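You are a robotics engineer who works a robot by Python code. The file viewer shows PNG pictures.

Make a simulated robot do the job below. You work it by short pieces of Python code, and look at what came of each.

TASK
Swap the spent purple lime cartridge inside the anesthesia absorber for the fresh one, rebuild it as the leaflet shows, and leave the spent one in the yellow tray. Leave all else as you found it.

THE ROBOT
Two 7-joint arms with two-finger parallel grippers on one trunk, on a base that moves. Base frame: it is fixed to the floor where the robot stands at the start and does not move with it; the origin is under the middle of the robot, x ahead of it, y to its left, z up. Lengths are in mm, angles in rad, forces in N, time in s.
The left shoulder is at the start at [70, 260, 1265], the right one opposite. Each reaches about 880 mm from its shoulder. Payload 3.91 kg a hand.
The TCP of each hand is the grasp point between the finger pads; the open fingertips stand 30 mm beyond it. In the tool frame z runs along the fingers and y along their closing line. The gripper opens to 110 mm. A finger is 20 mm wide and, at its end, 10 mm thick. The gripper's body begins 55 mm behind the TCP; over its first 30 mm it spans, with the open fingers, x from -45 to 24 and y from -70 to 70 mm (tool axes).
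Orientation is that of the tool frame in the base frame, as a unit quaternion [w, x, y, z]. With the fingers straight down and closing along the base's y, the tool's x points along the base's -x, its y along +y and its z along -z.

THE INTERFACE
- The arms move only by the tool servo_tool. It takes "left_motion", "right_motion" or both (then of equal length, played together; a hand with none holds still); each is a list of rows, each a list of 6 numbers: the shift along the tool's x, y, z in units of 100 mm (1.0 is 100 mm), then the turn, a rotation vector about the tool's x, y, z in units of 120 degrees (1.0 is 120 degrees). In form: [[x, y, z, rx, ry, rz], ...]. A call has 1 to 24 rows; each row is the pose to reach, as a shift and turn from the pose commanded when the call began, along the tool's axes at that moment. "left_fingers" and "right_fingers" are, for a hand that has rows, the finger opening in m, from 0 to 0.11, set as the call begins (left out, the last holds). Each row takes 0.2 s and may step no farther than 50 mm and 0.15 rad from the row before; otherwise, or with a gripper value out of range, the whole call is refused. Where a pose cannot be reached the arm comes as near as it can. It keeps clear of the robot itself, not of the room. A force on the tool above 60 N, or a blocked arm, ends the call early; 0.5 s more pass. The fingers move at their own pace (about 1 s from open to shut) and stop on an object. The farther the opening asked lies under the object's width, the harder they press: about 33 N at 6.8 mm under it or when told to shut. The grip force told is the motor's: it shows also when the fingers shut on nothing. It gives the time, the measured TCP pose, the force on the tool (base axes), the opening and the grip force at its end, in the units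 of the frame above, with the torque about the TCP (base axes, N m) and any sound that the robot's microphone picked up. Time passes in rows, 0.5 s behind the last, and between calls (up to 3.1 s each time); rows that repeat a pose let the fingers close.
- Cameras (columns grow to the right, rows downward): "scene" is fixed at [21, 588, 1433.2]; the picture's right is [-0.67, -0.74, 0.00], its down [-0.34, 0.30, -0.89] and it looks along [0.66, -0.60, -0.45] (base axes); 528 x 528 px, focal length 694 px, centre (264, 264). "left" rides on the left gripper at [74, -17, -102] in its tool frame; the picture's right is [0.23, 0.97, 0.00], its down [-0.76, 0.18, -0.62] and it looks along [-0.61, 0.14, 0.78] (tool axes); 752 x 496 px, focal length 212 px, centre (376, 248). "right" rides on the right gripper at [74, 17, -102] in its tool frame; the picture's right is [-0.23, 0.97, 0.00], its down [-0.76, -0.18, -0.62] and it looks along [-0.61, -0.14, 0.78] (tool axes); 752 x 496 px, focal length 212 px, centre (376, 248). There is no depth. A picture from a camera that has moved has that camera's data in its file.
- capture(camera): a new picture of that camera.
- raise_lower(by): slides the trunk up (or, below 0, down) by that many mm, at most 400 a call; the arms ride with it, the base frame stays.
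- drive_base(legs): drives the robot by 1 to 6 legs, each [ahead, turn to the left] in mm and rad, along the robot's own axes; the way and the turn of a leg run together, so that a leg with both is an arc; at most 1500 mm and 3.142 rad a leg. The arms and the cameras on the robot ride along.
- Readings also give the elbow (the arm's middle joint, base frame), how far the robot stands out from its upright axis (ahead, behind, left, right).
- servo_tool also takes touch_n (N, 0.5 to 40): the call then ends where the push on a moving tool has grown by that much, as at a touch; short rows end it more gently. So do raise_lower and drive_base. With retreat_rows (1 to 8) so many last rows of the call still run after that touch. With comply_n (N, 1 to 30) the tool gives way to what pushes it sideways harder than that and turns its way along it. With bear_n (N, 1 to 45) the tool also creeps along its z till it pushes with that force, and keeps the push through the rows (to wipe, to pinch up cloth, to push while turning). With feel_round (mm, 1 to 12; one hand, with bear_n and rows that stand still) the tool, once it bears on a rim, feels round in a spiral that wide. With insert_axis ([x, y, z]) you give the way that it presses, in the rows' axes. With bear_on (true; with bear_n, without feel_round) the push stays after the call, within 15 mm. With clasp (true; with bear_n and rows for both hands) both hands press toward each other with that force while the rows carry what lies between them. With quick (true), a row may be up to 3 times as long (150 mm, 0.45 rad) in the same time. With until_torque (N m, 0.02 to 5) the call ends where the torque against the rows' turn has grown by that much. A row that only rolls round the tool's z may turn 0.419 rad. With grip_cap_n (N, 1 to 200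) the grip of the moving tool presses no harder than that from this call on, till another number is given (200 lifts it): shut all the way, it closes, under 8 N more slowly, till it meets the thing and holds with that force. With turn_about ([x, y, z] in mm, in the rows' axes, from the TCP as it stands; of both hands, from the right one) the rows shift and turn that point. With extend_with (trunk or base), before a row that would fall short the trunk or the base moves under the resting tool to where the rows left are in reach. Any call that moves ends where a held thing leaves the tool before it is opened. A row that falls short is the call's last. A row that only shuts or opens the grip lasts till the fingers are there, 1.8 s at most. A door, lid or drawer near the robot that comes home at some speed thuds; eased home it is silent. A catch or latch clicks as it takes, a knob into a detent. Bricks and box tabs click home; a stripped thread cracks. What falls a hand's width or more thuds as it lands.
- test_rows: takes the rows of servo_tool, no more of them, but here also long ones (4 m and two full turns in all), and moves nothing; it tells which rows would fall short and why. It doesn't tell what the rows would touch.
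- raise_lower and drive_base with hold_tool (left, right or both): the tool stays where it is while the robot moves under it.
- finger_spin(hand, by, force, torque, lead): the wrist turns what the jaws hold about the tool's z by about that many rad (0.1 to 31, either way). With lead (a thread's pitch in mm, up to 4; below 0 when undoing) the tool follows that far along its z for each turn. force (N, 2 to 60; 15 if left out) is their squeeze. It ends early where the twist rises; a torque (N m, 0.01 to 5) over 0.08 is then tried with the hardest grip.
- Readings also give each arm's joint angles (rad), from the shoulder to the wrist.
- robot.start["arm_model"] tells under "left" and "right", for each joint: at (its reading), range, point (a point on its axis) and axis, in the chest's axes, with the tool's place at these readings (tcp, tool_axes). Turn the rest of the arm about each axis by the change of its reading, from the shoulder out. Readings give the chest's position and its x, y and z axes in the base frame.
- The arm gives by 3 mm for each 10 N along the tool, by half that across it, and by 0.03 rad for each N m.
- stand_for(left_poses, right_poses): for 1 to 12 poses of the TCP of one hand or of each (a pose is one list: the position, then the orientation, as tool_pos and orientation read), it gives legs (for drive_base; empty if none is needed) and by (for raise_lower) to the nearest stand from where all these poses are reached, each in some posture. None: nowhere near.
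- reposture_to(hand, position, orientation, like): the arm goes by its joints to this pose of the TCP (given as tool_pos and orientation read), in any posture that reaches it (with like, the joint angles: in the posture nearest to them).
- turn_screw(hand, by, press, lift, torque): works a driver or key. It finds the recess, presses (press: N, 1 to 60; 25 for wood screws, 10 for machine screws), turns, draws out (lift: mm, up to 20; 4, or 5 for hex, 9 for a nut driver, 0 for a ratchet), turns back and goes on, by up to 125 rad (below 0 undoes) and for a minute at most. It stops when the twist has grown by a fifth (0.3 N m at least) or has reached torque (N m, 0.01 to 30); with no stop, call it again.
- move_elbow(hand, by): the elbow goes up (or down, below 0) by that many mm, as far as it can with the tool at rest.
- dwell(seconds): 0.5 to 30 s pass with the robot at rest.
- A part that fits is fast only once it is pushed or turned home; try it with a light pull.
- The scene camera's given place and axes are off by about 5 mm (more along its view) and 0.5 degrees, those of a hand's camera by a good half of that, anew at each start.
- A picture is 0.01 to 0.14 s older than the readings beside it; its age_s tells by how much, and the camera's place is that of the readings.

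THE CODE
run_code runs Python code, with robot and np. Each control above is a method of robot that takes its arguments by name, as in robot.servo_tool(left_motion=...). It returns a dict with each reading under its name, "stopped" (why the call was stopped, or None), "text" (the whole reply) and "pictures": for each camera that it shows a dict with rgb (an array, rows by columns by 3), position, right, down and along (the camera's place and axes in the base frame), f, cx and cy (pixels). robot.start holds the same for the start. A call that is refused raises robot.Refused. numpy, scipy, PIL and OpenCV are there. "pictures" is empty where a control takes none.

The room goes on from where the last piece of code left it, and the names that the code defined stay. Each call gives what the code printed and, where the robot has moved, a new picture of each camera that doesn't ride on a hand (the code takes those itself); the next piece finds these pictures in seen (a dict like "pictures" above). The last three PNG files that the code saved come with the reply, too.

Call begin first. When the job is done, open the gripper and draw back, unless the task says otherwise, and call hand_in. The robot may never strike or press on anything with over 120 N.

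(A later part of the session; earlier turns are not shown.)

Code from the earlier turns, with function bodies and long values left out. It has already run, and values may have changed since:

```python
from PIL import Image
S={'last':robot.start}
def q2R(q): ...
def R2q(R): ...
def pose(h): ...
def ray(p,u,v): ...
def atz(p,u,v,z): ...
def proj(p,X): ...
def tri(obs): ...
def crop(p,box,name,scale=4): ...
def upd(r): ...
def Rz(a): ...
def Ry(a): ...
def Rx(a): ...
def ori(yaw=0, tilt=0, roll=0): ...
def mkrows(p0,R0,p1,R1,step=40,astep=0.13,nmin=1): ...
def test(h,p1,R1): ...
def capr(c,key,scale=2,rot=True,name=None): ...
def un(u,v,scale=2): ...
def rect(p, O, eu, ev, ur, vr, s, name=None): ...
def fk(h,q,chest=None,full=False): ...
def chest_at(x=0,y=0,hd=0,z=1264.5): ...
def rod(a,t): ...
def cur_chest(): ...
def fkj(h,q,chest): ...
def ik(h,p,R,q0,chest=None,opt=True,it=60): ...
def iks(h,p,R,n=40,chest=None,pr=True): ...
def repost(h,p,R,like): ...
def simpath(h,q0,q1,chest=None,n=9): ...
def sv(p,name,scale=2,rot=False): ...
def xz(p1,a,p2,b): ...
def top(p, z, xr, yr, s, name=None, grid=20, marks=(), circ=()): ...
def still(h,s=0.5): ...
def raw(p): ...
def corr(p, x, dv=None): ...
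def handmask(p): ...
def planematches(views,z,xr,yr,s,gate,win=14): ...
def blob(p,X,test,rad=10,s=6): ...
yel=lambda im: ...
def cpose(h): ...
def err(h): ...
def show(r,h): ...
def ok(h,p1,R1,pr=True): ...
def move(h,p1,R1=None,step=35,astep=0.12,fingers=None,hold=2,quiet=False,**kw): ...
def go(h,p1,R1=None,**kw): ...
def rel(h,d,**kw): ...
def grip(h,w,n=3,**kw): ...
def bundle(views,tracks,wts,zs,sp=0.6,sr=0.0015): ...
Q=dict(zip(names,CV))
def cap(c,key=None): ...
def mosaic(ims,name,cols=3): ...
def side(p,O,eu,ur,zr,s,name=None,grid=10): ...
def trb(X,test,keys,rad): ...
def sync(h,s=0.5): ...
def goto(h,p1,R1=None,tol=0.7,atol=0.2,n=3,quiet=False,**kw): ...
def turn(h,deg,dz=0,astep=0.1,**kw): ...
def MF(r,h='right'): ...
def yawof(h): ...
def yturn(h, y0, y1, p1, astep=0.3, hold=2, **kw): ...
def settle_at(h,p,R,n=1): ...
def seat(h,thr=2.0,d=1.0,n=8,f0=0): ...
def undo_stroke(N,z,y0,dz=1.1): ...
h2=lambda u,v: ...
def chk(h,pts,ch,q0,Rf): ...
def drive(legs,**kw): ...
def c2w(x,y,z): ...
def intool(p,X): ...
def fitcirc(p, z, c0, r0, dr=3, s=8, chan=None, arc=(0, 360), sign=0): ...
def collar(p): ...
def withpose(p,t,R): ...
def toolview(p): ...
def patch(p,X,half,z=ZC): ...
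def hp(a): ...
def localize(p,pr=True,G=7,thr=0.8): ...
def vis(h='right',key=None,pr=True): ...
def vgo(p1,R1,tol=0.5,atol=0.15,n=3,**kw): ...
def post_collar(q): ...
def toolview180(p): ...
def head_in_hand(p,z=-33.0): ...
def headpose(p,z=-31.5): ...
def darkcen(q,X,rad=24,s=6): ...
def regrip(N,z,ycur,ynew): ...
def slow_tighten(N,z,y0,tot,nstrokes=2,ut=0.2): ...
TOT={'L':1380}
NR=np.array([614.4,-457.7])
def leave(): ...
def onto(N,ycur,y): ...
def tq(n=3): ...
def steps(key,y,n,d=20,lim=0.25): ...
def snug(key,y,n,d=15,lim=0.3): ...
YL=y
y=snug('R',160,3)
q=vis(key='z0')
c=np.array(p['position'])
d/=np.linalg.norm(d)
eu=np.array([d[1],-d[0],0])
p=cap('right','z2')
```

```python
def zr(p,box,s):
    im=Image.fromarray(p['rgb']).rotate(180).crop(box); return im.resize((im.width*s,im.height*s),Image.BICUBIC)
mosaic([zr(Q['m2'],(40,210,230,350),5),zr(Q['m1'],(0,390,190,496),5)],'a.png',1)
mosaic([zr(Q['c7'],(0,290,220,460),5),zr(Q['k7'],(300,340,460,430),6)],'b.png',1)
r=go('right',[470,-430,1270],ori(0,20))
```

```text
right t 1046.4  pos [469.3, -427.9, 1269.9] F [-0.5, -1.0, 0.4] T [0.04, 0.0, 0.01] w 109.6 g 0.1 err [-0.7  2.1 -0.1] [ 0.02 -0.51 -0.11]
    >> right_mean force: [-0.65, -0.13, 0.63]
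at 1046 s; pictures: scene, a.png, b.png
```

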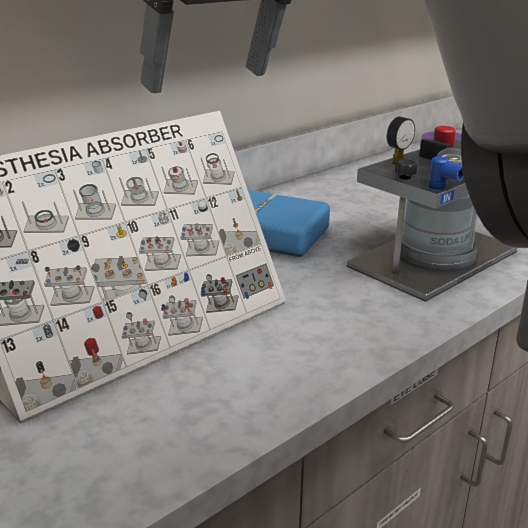

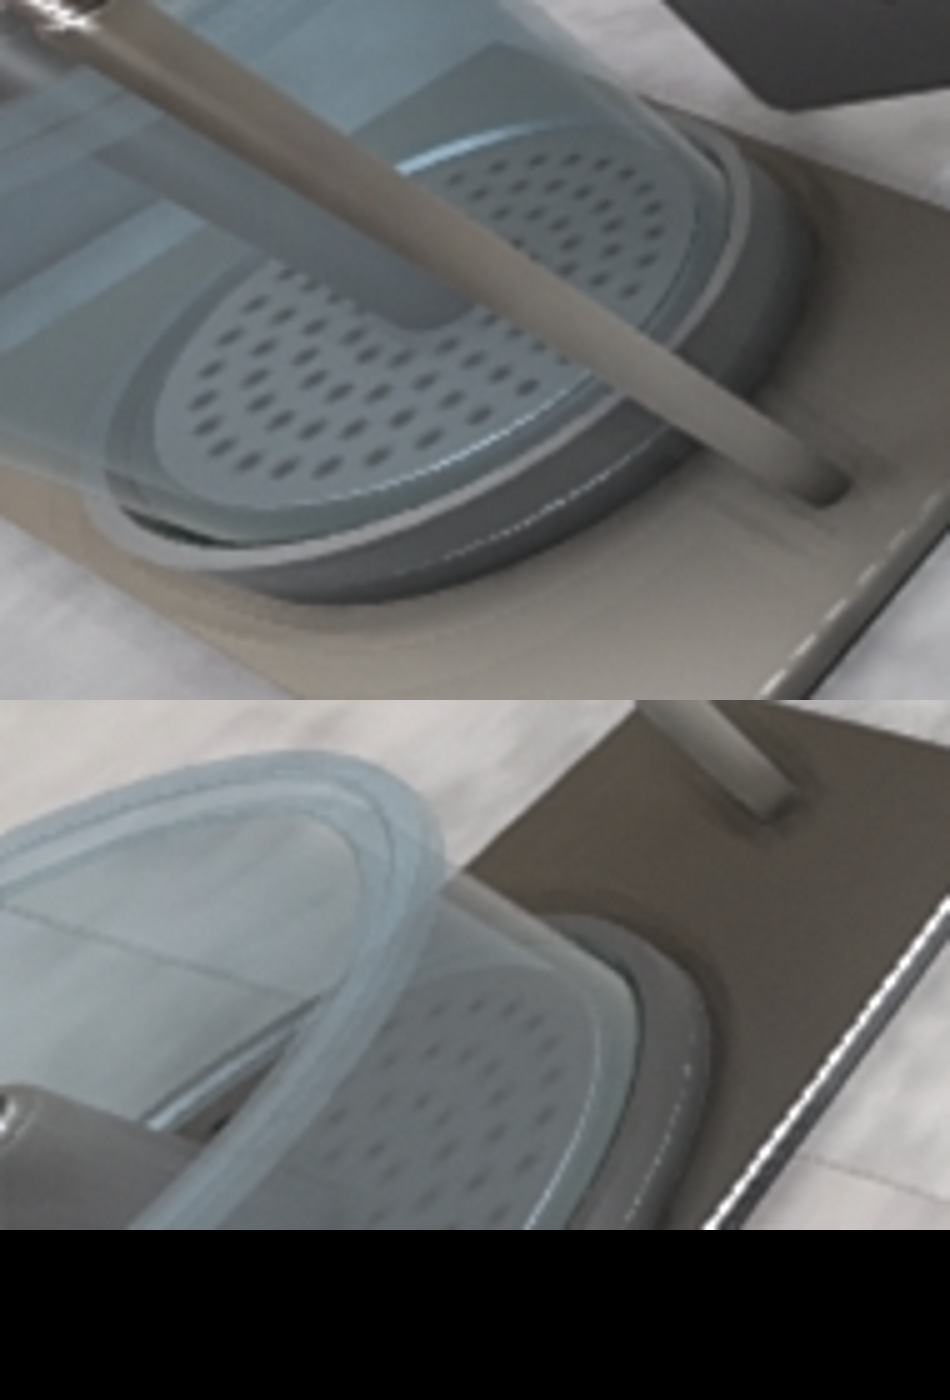

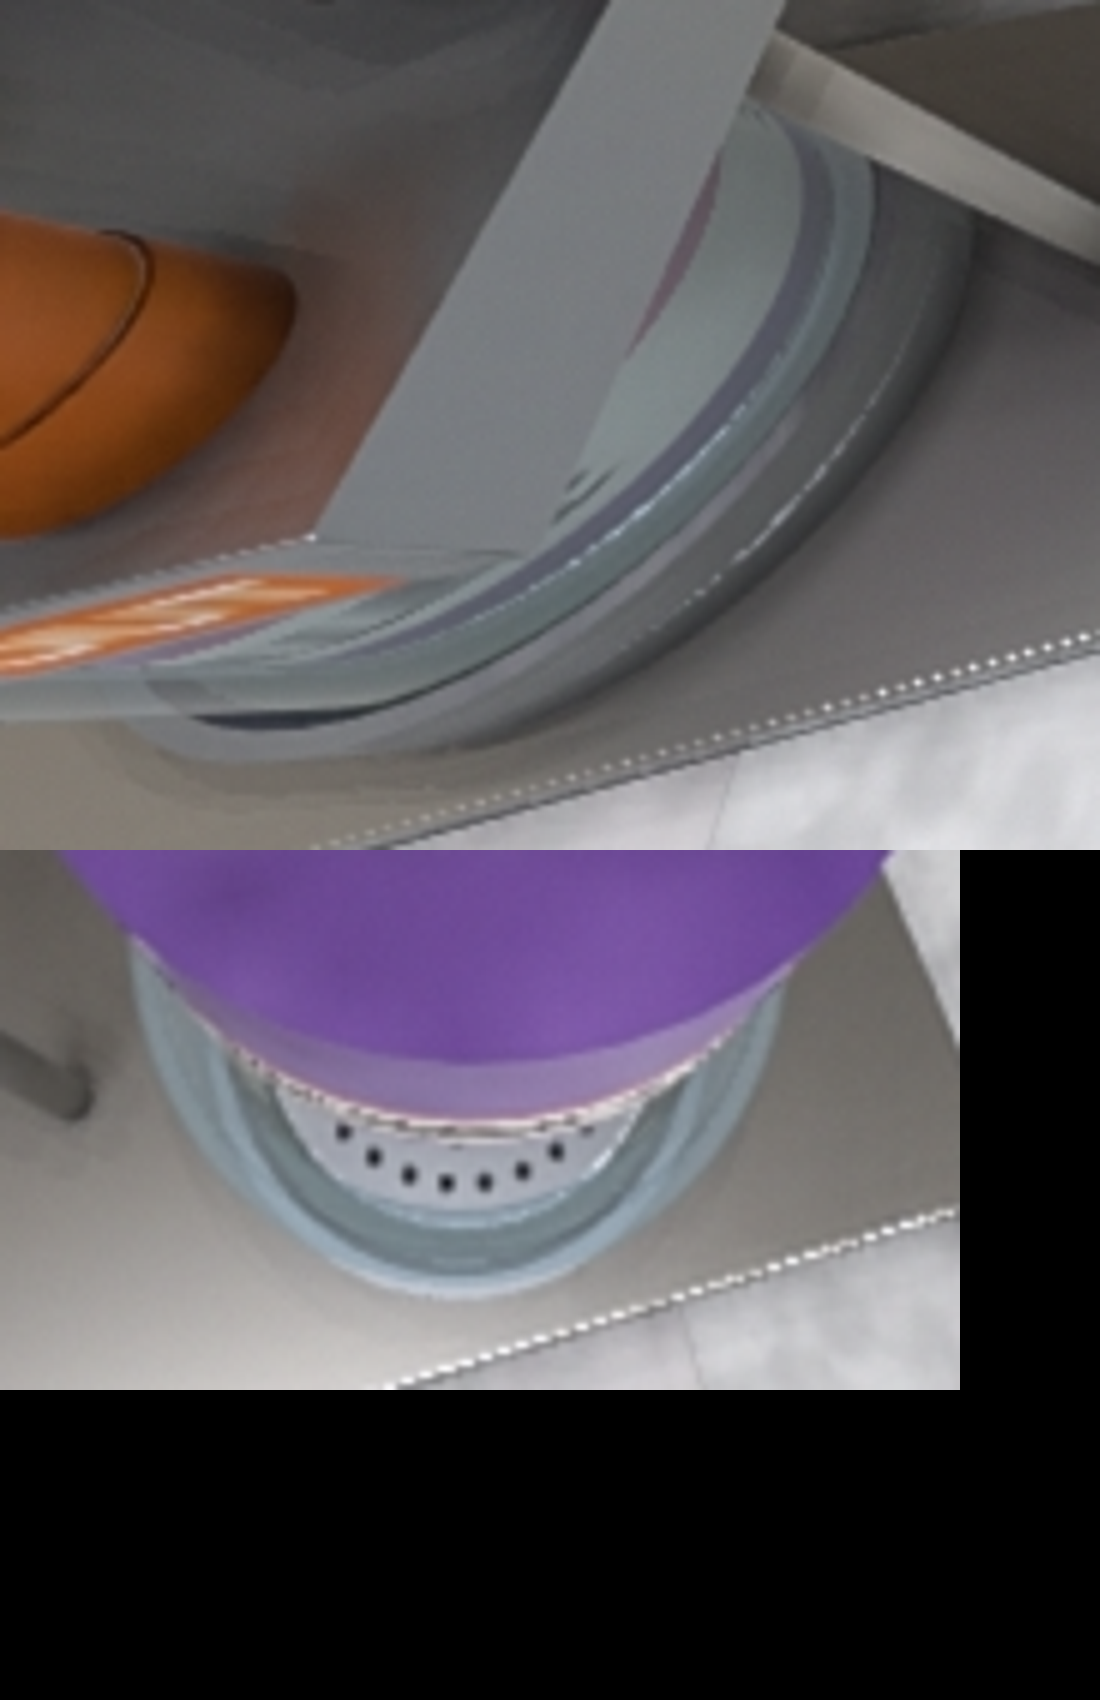

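```python
r = robot.drive_base(legs=[[-75,0]])
print(r["text"])
from PIL import Image
for c in ["right","left"]:
    p = robot.capture(camera=c)["pictures"][c]
    Image.fromarray(np.asarray(p["rgb"]).astype(np.uint8)).resize((1504,992), Image.LANCZOS).save(f"final_{c}.png")
```

```text
t: 1048.1
left_tool_pos: [454.2, 190.4, 1332.9]
left_orientation: [0.174, 0.005, 0.985, -0.002]
left_force: [0.0, -0.5, 0.3]
left_ft_torque: [0.02, 0.0, -0.05]
left_gripper_width: 110.0
left_grasp_force: 0.1
left_joint angles: [2.85, 0.295, -2.503, 2.232, -0.632, 0.405, -3.007]
left_elbow: [204.1, 347.1, 1691.2]
right_tool_pos: [395.2, -427.0, 1268.8]
right_orientation: [0.177, 0.001, 0.984, 0.001]
right_force: [0.1, -0.3, 0.1]
right_ft_torque: [-0.01, -0.02, 0.01]
right_gripper_width: 109.6
right_grasp_force: 0.1
right_joint angles: [2.653, 1.206, -2.147, 2.382, -1.47, 0.248, 2.679]
right_elbow: [154.1, -608.9, 1476.8]
trunk travel left (down, up): [-855.0, 85.0]
robot x, y, heading: [0.2, -2.9, -0.01]
stands out: [473.0, 284.0, 426.0, 679.0]
chest position: [2.5, -2.2, 1345.0]
chest axes: [[0.9999, -0.0115, -0.0006], [0.0115, 0.9999, 0.0001], [0.0006, -0.0001, 1.0]]
at 1048 s; pictures: scene, final_right.png, final_left.png
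```

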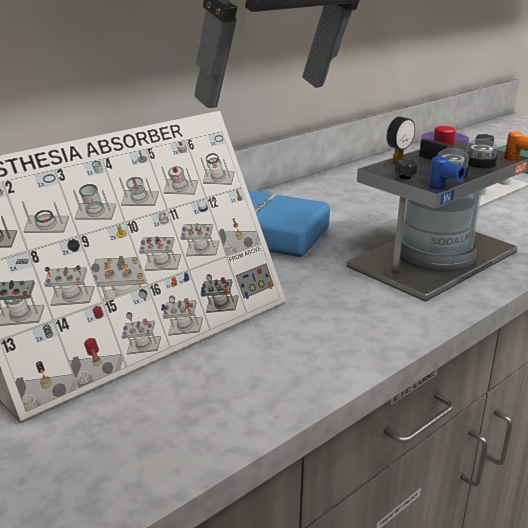

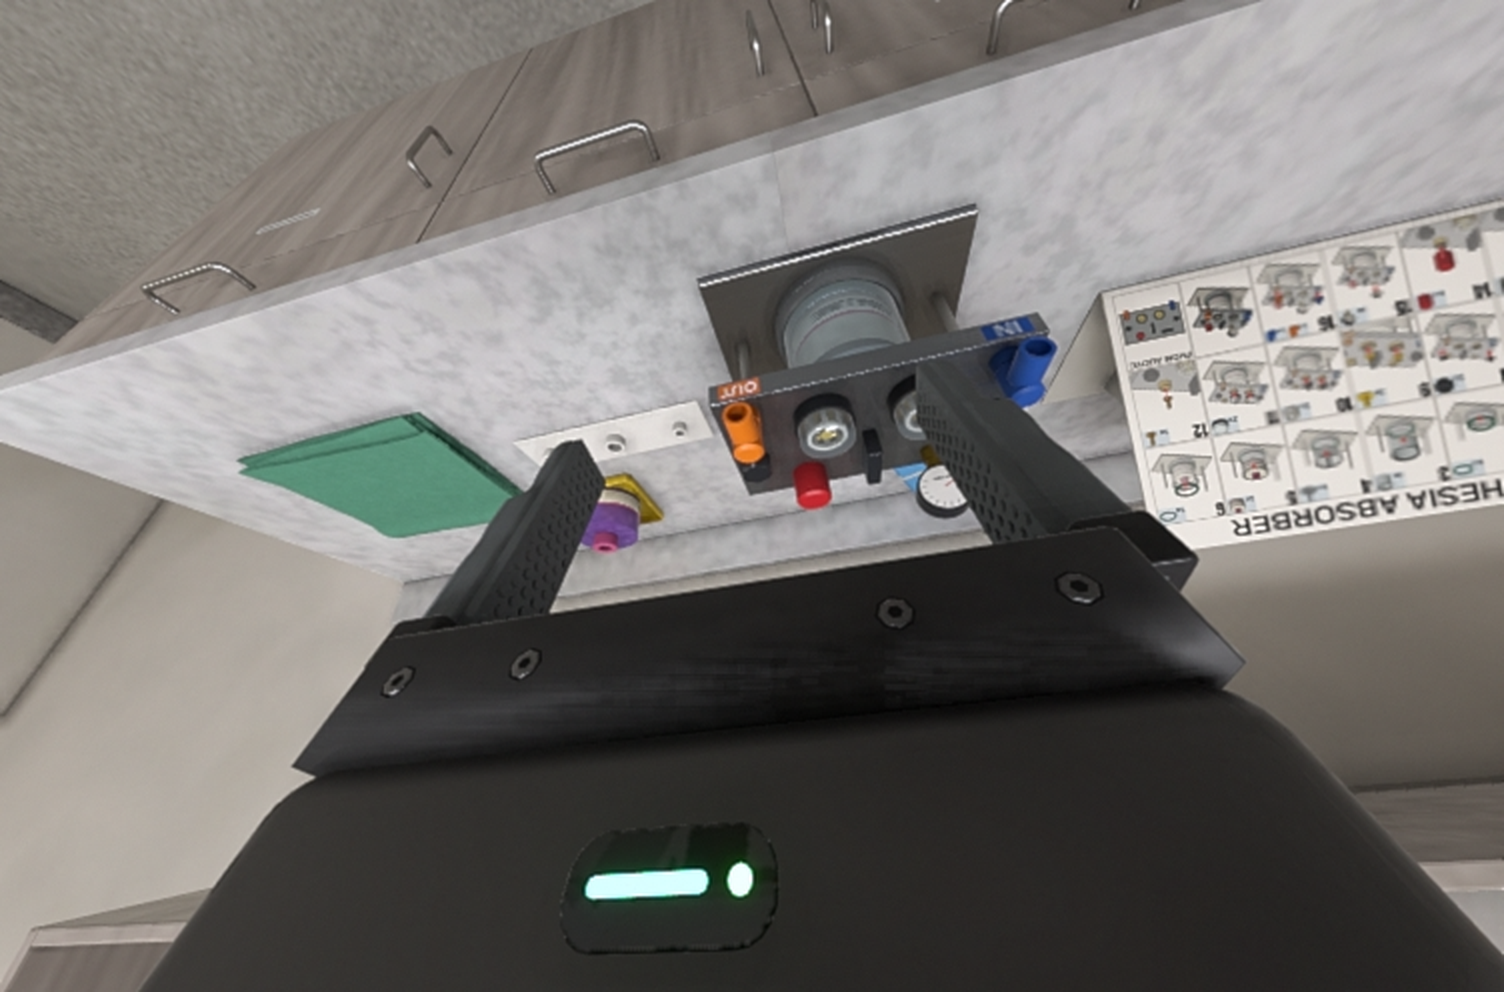

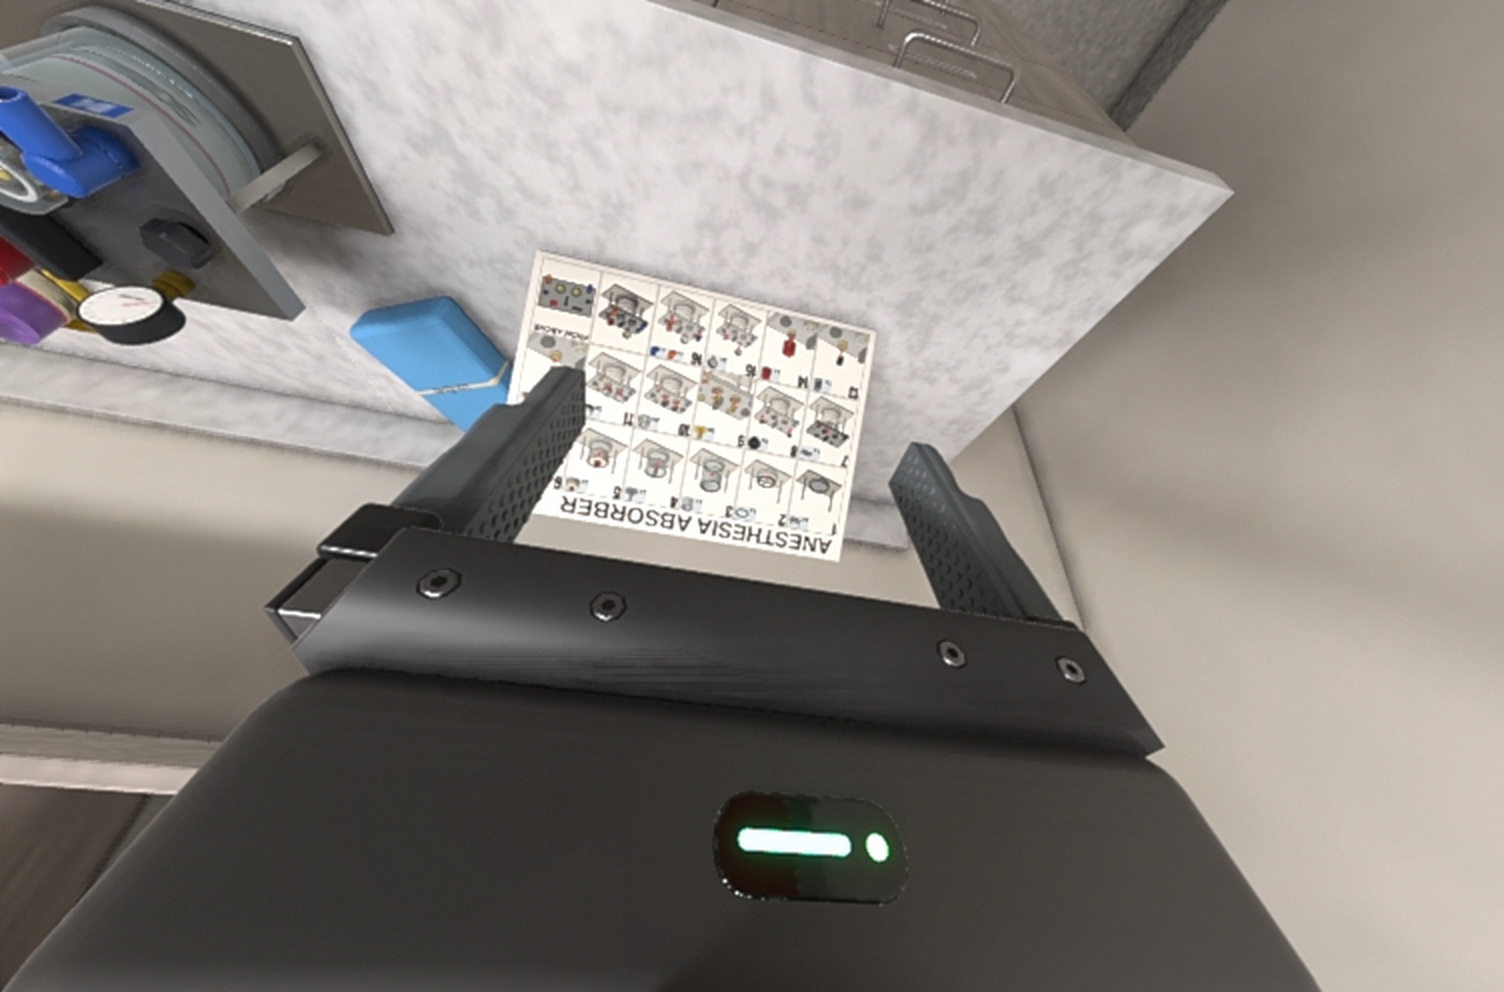

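Request:
hand_in()

```text
Handed in.
```

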